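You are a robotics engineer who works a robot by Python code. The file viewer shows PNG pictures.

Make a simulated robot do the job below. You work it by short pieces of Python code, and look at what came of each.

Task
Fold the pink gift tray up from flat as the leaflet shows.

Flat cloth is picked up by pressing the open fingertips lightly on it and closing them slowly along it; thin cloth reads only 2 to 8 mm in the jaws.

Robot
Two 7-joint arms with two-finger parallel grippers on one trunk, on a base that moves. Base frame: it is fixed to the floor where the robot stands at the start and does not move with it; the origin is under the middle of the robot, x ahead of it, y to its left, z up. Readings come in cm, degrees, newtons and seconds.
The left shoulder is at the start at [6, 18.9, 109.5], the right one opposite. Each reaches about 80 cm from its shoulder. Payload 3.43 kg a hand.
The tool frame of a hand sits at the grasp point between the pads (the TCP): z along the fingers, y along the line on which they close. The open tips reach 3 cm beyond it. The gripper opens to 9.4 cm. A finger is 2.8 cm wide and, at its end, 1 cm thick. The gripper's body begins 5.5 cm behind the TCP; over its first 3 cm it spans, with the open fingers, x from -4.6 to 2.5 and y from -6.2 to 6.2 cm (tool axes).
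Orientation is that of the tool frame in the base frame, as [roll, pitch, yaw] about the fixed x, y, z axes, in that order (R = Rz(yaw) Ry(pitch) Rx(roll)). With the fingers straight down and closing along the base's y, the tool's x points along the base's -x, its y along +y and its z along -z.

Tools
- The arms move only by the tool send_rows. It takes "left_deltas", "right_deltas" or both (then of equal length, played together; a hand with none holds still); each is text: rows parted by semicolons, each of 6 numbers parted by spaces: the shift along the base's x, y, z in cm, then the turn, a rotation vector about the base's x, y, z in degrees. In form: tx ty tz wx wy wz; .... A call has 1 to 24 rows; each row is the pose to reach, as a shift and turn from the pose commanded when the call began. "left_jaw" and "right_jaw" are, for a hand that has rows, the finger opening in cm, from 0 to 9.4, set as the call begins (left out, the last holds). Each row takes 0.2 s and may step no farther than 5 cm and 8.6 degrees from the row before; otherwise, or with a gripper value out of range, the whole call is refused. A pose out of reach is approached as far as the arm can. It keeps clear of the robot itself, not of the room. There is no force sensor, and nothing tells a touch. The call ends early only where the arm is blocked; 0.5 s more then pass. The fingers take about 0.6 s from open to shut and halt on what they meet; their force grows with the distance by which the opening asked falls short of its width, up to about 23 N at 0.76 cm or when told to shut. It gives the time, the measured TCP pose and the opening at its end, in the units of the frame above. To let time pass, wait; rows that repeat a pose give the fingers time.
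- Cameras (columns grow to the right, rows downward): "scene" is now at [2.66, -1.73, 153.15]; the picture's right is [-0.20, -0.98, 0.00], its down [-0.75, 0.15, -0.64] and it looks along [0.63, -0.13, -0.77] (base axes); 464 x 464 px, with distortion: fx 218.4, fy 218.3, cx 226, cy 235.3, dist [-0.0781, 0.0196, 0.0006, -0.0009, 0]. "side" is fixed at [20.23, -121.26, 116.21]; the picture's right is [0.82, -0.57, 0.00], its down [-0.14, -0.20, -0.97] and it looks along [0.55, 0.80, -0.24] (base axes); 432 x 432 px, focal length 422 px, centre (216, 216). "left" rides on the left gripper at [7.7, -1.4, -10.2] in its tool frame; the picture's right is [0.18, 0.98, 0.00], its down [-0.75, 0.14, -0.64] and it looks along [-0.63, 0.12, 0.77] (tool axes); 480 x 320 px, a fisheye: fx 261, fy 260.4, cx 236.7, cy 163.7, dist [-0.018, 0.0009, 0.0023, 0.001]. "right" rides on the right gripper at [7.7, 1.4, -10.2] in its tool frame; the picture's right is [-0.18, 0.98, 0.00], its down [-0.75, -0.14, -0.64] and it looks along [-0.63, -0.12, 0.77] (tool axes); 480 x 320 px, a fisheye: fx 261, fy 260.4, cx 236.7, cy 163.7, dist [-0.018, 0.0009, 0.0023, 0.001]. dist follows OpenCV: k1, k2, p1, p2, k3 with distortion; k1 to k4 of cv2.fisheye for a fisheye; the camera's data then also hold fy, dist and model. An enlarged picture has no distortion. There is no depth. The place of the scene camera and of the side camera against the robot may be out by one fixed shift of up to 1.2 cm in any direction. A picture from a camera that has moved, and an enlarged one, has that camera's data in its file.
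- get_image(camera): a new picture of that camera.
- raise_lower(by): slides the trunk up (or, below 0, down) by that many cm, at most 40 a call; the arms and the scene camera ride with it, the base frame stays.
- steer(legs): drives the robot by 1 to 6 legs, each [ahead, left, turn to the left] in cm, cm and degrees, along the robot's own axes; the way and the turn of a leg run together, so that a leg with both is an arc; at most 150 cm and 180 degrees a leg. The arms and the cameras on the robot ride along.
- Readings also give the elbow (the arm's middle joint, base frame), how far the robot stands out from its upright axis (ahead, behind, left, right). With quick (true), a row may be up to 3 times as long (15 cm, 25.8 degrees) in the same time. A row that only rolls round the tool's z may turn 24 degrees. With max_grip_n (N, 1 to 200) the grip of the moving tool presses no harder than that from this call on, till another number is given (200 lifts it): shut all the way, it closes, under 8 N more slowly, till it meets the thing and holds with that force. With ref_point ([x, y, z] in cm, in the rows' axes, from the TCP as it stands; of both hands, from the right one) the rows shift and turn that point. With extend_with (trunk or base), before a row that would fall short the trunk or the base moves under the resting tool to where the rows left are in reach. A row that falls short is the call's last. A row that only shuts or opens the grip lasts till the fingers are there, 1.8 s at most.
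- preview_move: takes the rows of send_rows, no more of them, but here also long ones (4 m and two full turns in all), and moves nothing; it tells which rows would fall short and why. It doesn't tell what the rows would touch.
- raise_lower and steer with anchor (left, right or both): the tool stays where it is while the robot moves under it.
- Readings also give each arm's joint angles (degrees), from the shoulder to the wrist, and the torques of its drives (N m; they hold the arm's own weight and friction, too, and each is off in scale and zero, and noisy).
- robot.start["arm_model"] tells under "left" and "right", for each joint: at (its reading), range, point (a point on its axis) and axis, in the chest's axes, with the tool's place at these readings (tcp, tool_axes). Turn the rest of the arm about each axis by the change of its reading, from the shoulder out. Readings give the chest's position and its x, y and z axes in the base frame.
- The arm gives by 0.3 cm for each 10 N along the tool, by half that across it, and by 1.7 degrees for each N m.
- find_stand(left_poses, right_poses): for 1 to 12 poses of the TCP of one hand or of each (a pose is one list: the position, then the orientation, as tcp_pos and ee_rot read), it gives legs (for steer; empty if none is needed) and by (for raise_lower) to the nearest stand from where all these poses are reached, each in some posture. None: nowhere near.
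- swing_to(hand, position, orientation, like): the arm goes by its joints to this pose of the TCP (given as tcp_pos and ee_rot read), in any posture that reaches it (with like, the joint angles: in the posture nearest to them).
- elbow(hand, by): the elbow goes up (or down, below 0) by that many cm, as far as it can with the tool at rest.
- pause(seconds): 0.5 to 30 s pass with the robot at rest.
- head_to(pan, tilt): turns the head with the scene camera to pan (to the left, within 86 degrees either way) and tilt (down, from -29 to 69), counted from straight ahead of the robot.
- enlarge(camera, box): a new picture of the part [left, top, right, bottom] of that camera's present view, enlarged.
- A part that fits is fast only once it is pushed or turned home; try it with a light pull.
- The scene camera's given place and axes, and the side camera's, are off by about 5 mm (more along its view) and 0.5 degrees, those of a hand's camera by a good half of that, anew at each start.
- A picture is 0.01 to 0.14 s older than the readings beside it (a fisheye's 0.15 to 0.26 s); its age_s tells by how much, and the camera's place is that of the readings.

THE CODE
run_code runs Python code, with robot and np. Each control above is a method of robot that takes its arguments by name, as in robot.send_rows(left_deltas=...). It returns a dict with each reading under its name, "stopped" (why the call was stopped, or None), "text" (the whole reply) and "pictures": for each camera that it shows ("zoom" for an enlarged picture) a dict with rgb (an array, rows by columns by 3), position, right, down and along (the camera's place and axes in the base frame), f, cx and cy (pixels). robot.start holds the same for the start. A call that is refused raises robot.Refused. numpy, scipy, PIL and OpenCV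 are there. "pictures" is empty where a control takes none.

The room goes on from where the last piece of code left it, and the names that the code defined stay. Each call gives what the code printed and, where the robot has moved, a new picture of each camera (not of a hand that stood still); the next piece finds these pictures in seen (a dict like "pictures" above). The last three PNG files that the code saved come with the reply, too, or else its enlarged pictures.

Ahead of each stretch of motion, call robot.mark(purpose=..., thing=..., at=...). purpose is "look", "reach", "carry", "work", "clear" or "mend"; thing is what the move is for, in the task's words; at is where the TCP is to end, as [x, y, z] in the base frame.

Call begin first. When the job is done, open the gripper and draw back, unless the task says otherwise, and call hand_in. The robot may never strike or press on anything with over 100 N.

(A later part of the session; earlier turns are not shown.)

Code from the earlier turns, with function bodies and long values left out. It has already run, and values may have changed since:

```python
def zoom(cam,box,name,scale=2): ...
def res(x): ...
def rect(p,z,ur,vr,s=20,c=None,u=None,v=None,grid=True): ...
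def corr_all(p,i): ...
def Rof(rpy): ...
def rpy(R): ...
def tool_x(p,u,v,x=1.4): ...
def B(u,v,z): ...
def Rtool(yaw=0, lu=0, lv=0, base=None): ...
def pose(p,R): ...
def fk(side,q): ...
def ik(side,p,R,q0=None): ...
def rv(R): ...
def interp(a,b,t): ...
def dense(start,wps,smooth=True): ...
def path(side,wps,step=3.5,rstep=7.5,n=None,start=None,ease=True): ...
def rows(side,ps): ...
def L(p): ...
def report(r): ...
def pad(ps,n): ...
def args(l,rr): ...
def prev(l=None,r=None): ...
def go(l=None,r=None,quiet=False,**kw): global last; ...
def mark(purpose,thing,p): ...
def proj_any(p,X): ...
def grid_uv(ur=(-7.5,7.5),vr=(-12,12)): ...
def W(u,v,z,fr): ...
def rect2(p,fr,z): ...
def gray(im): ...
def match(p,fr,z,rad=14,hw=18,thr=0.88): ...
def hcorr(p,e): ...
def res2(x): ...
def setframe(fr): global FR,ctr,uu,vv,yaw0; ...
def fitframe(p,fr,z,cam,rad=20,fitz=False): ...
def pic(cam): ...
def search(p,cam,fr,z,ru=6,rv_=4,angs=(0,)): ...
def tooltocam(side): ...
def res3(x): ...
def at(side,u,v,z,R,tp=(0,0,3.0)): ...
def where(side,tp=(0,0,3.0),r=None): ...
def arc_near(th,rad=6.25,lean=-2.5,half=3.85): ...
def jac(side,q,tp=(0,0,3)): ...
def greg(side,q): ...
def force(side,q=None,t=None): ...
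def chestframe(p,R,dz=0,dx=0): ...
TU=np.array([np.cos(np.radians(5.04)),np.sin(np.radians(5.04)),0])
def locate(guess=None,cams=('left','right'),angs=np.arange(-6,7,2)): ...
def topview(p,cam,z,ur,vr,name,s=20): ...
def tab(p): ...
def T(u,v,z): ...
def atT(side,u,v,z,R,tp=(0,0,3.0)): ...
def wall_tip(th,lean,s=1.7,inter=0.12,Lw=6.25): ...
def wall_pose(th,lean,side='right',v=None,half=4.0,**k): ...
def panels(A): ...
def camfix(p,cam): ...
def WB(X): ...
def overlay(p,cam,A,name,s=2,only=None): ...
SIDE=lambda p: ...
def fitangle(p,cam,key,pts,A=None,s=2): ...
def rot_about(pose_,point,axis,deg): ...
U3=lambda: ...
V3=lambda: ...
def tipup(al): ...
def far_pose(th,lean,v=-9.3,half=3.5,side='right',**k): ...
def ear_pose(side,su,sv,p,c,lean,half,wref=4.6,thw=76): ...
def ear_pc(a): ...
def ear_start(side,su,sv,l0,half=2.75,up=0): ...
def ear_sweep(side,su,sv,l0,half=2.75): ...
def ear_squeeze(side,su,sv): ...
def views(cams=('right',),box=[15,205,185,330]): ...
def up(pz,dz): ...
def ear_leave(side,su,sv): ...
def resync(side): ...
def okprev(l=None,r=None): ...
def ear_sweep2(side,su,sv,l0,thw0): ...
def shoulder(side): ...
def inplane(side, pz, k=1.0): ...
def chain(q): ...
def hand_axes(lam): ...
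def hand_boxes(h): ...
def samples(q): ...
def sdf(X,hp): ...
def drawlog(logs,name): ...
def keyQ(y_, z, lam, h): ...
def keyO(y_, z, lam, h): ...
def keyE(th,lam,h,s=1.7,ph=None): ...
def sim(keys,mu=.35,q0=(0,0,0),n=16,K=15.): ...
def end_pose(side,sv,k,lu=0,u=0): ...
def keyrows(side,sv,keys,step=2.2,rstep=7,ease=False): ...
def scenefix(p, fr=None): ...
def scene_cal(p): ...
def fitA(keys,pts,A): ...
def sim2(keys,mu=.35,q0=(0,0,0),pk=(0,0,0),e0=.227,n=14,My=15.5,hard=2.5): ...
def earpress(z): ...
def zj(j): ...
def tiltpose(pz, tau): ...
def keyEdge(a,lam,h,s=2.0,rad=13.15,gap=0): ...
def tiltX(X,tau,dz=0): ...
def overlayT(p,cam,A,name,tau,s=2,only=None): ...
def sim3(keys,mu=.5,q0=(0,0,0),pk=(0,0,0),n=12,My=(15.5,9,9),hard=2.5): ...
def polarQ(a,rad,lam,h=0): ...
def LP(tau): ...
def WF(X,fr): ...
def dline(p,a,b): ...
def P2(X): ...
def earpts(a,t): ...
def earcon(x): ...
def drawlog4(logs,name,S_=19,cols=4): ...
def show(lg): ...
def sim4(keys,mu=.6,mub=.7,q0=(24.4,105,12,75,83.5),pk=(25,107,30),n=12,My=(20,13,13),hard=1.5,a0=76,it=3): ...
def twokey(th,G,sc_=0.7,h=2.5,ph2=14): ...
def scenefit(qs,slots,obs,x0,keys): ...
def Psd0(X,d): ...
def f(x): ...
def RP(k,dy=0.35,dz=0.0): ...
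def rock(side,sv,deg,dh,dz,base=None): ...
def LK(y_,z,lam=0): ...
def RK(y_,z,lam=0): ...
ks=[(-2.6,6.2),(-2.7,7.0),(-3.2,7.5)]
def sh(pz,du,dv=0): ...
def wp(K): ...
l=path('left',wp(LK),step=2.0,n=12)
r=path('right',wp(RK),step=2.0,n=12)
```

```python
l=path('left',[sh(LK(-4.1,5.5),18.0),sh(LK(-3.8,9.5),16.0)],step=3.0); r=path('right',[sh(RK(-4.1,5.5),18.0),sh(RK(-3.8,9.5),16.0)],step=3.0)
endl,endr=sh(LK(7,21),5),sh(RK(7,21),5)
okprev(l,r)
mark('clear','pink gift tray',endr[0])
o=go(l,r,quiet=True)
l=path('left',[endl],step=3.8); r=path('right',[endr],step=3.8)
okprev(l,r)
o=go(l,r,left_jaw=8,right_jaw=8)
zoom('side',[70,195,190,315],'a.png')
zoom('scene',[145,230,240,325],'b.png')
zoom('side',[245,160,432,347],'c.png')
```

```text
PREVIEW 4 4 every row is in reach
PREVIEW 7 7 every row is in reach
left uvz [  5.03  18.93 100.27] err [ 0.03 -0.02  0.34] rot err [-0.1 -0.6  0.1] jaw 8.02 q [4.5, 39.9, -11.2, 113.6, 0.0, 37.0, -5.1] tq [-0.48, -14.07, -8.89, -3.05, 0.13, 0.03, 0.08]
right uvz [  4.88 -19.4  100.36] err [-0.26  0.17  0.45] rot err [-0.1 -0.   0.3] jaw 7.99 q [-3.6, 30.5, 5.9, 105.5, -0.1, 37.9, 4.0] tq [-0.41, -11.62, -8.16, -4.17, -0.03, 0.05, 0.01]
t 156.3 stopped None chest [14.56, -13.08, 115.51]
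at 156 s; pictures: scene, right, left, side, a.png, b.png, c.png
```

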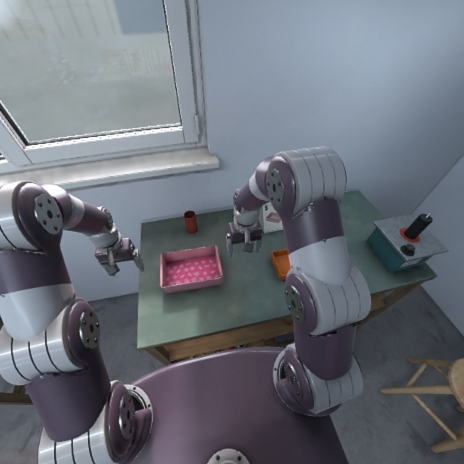

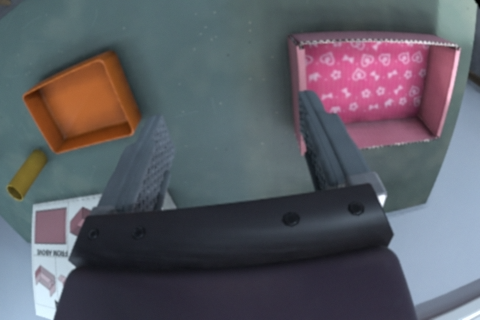

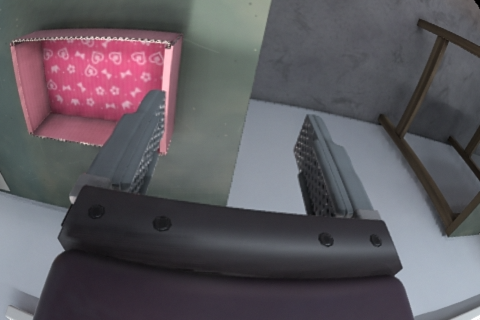

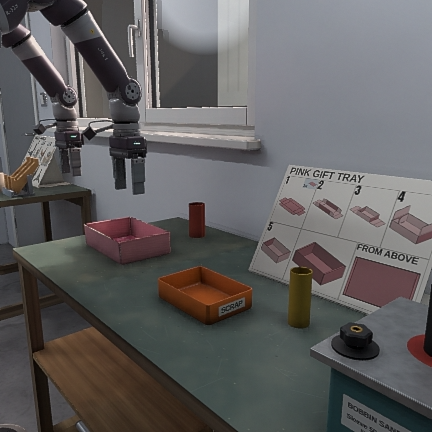

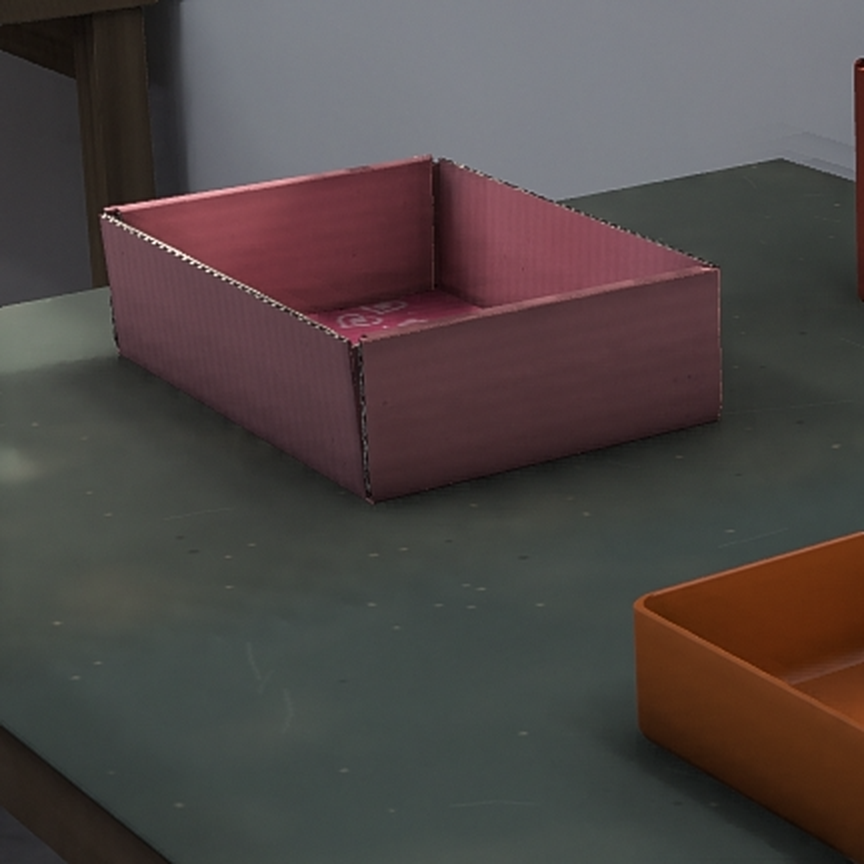

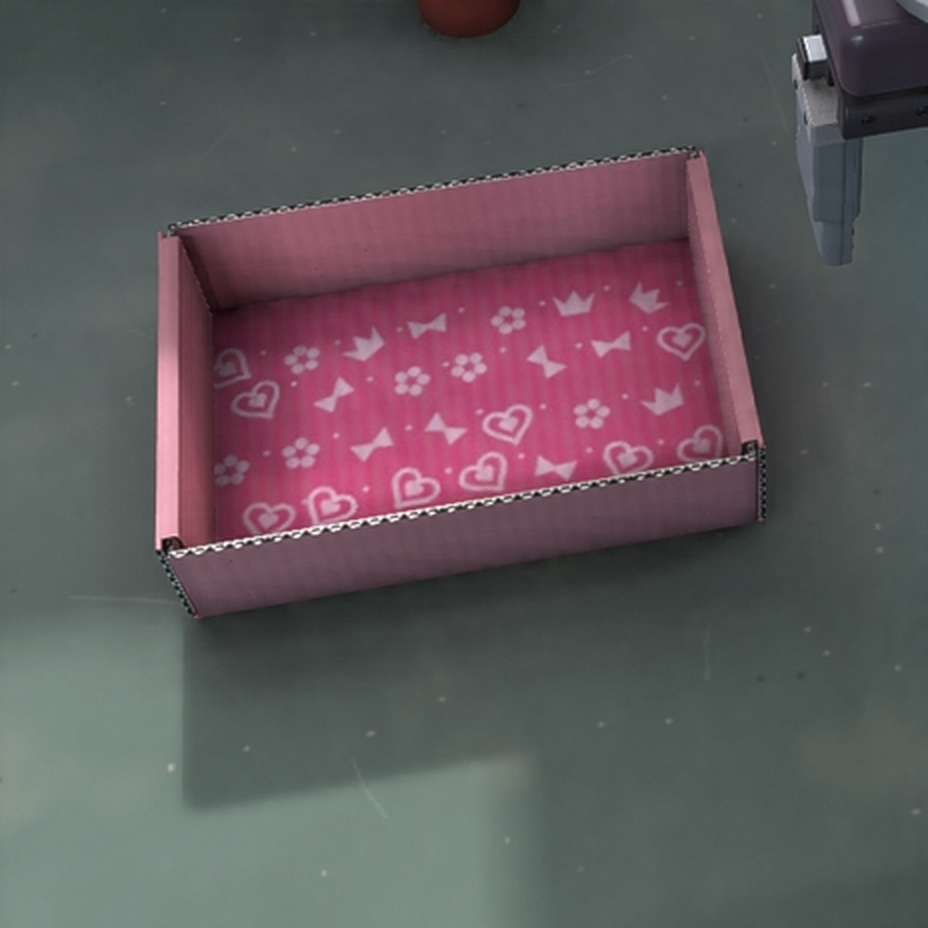

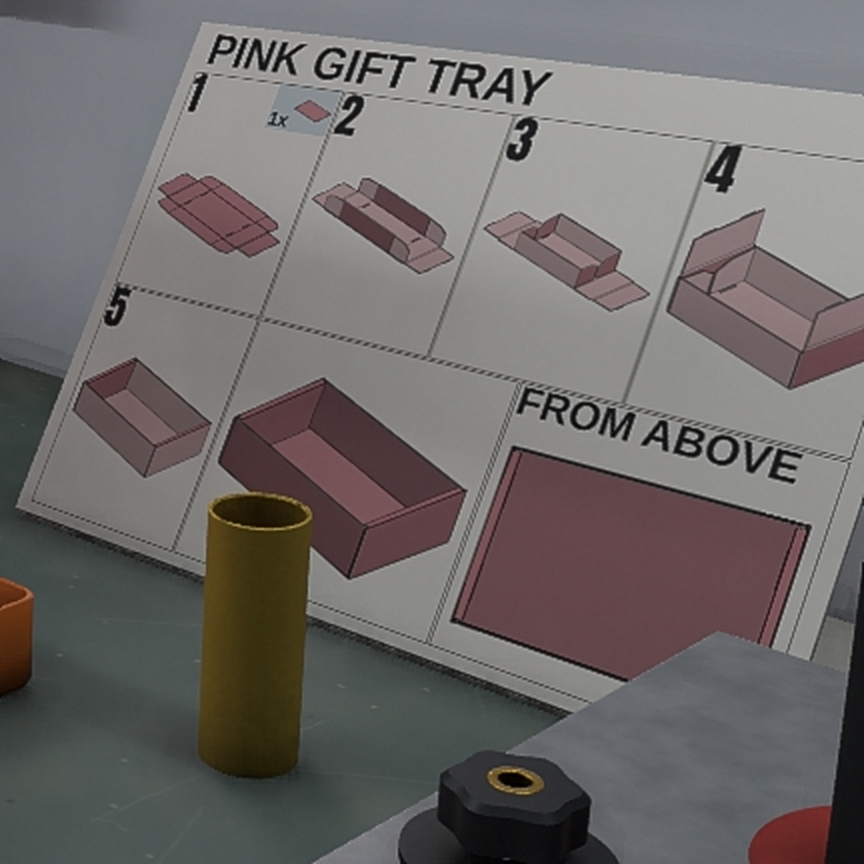

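```python
zoom('left',[5,25,125,145],'a.png'); zoom('right',[355,25,475,145],'b.png'); zoom('side',[105,215,145,255],'c.png')
```

```text
at 156 s; pictures: a.png, b.png, c.png
```

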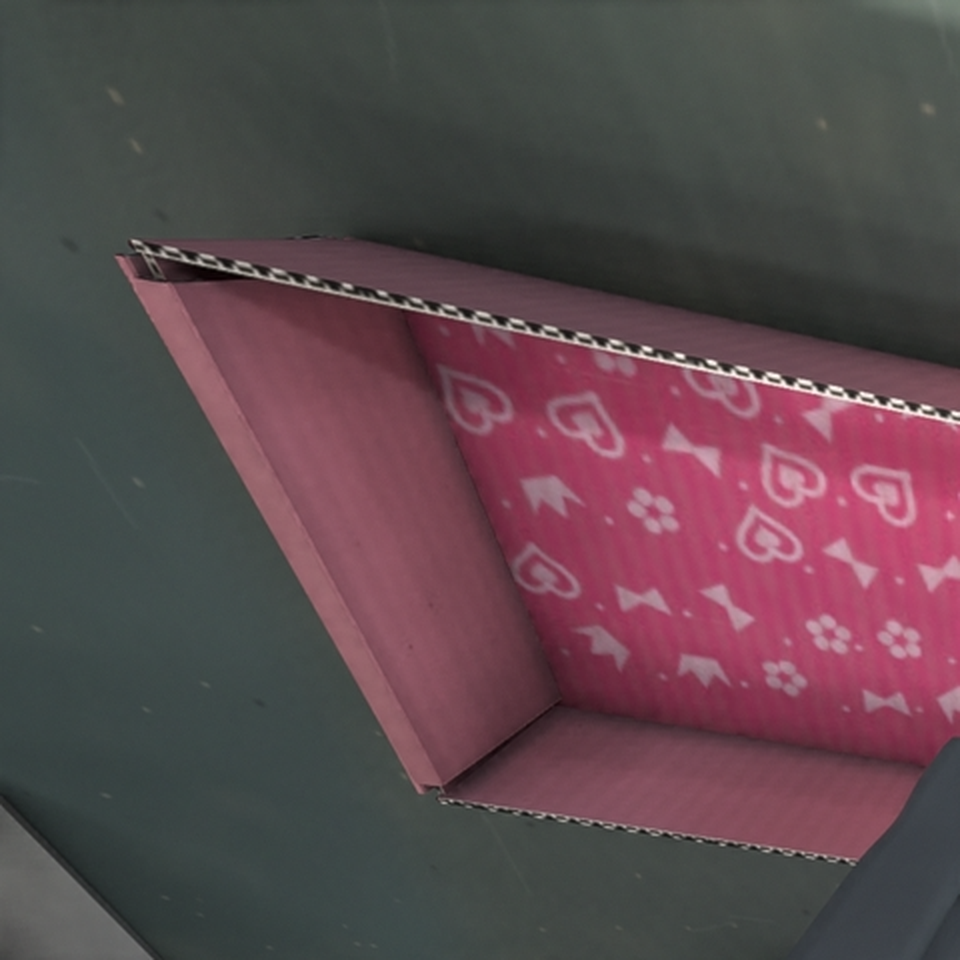

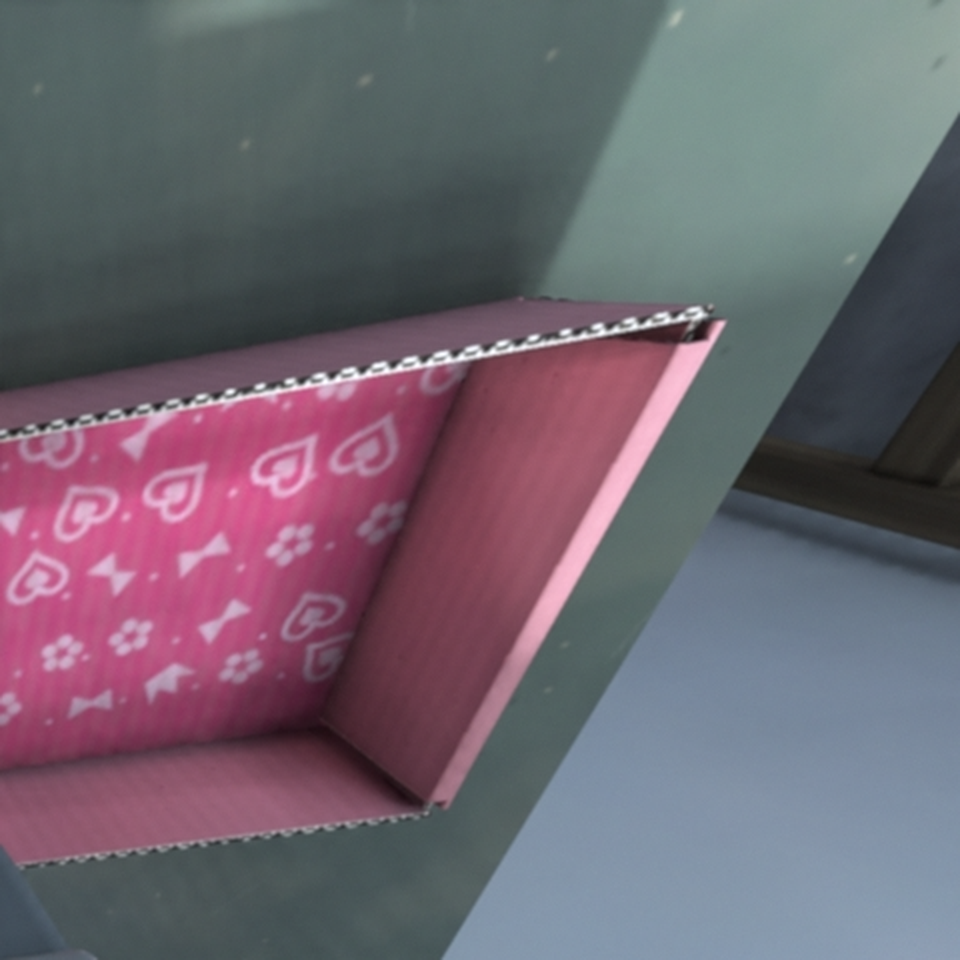

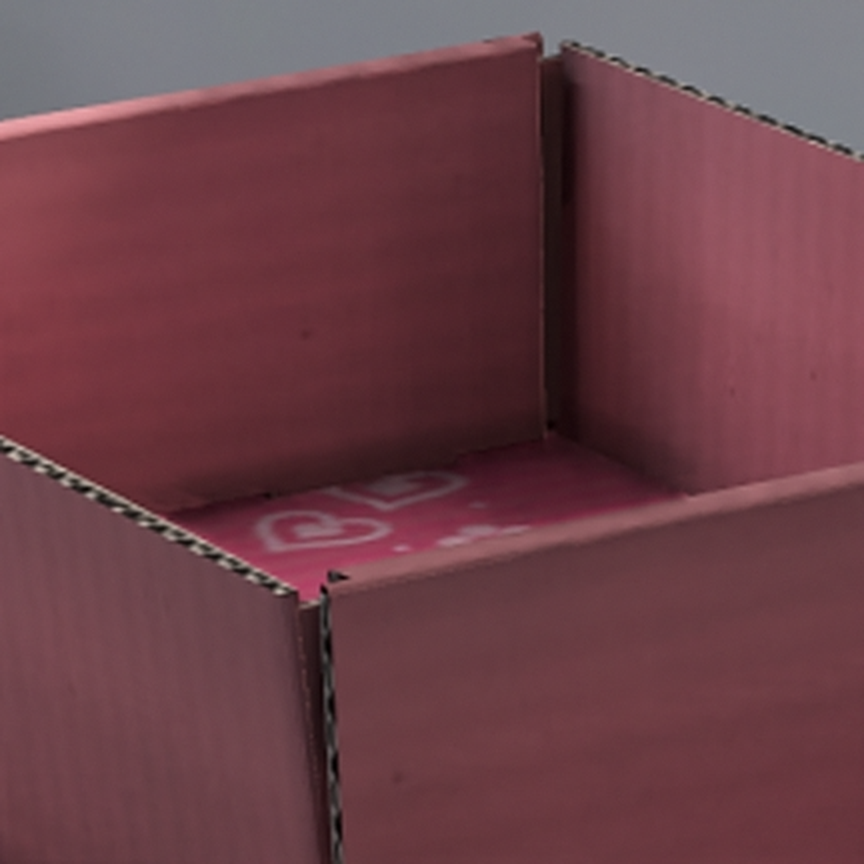

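Request:
hand_in()

```text
Handed in.
```

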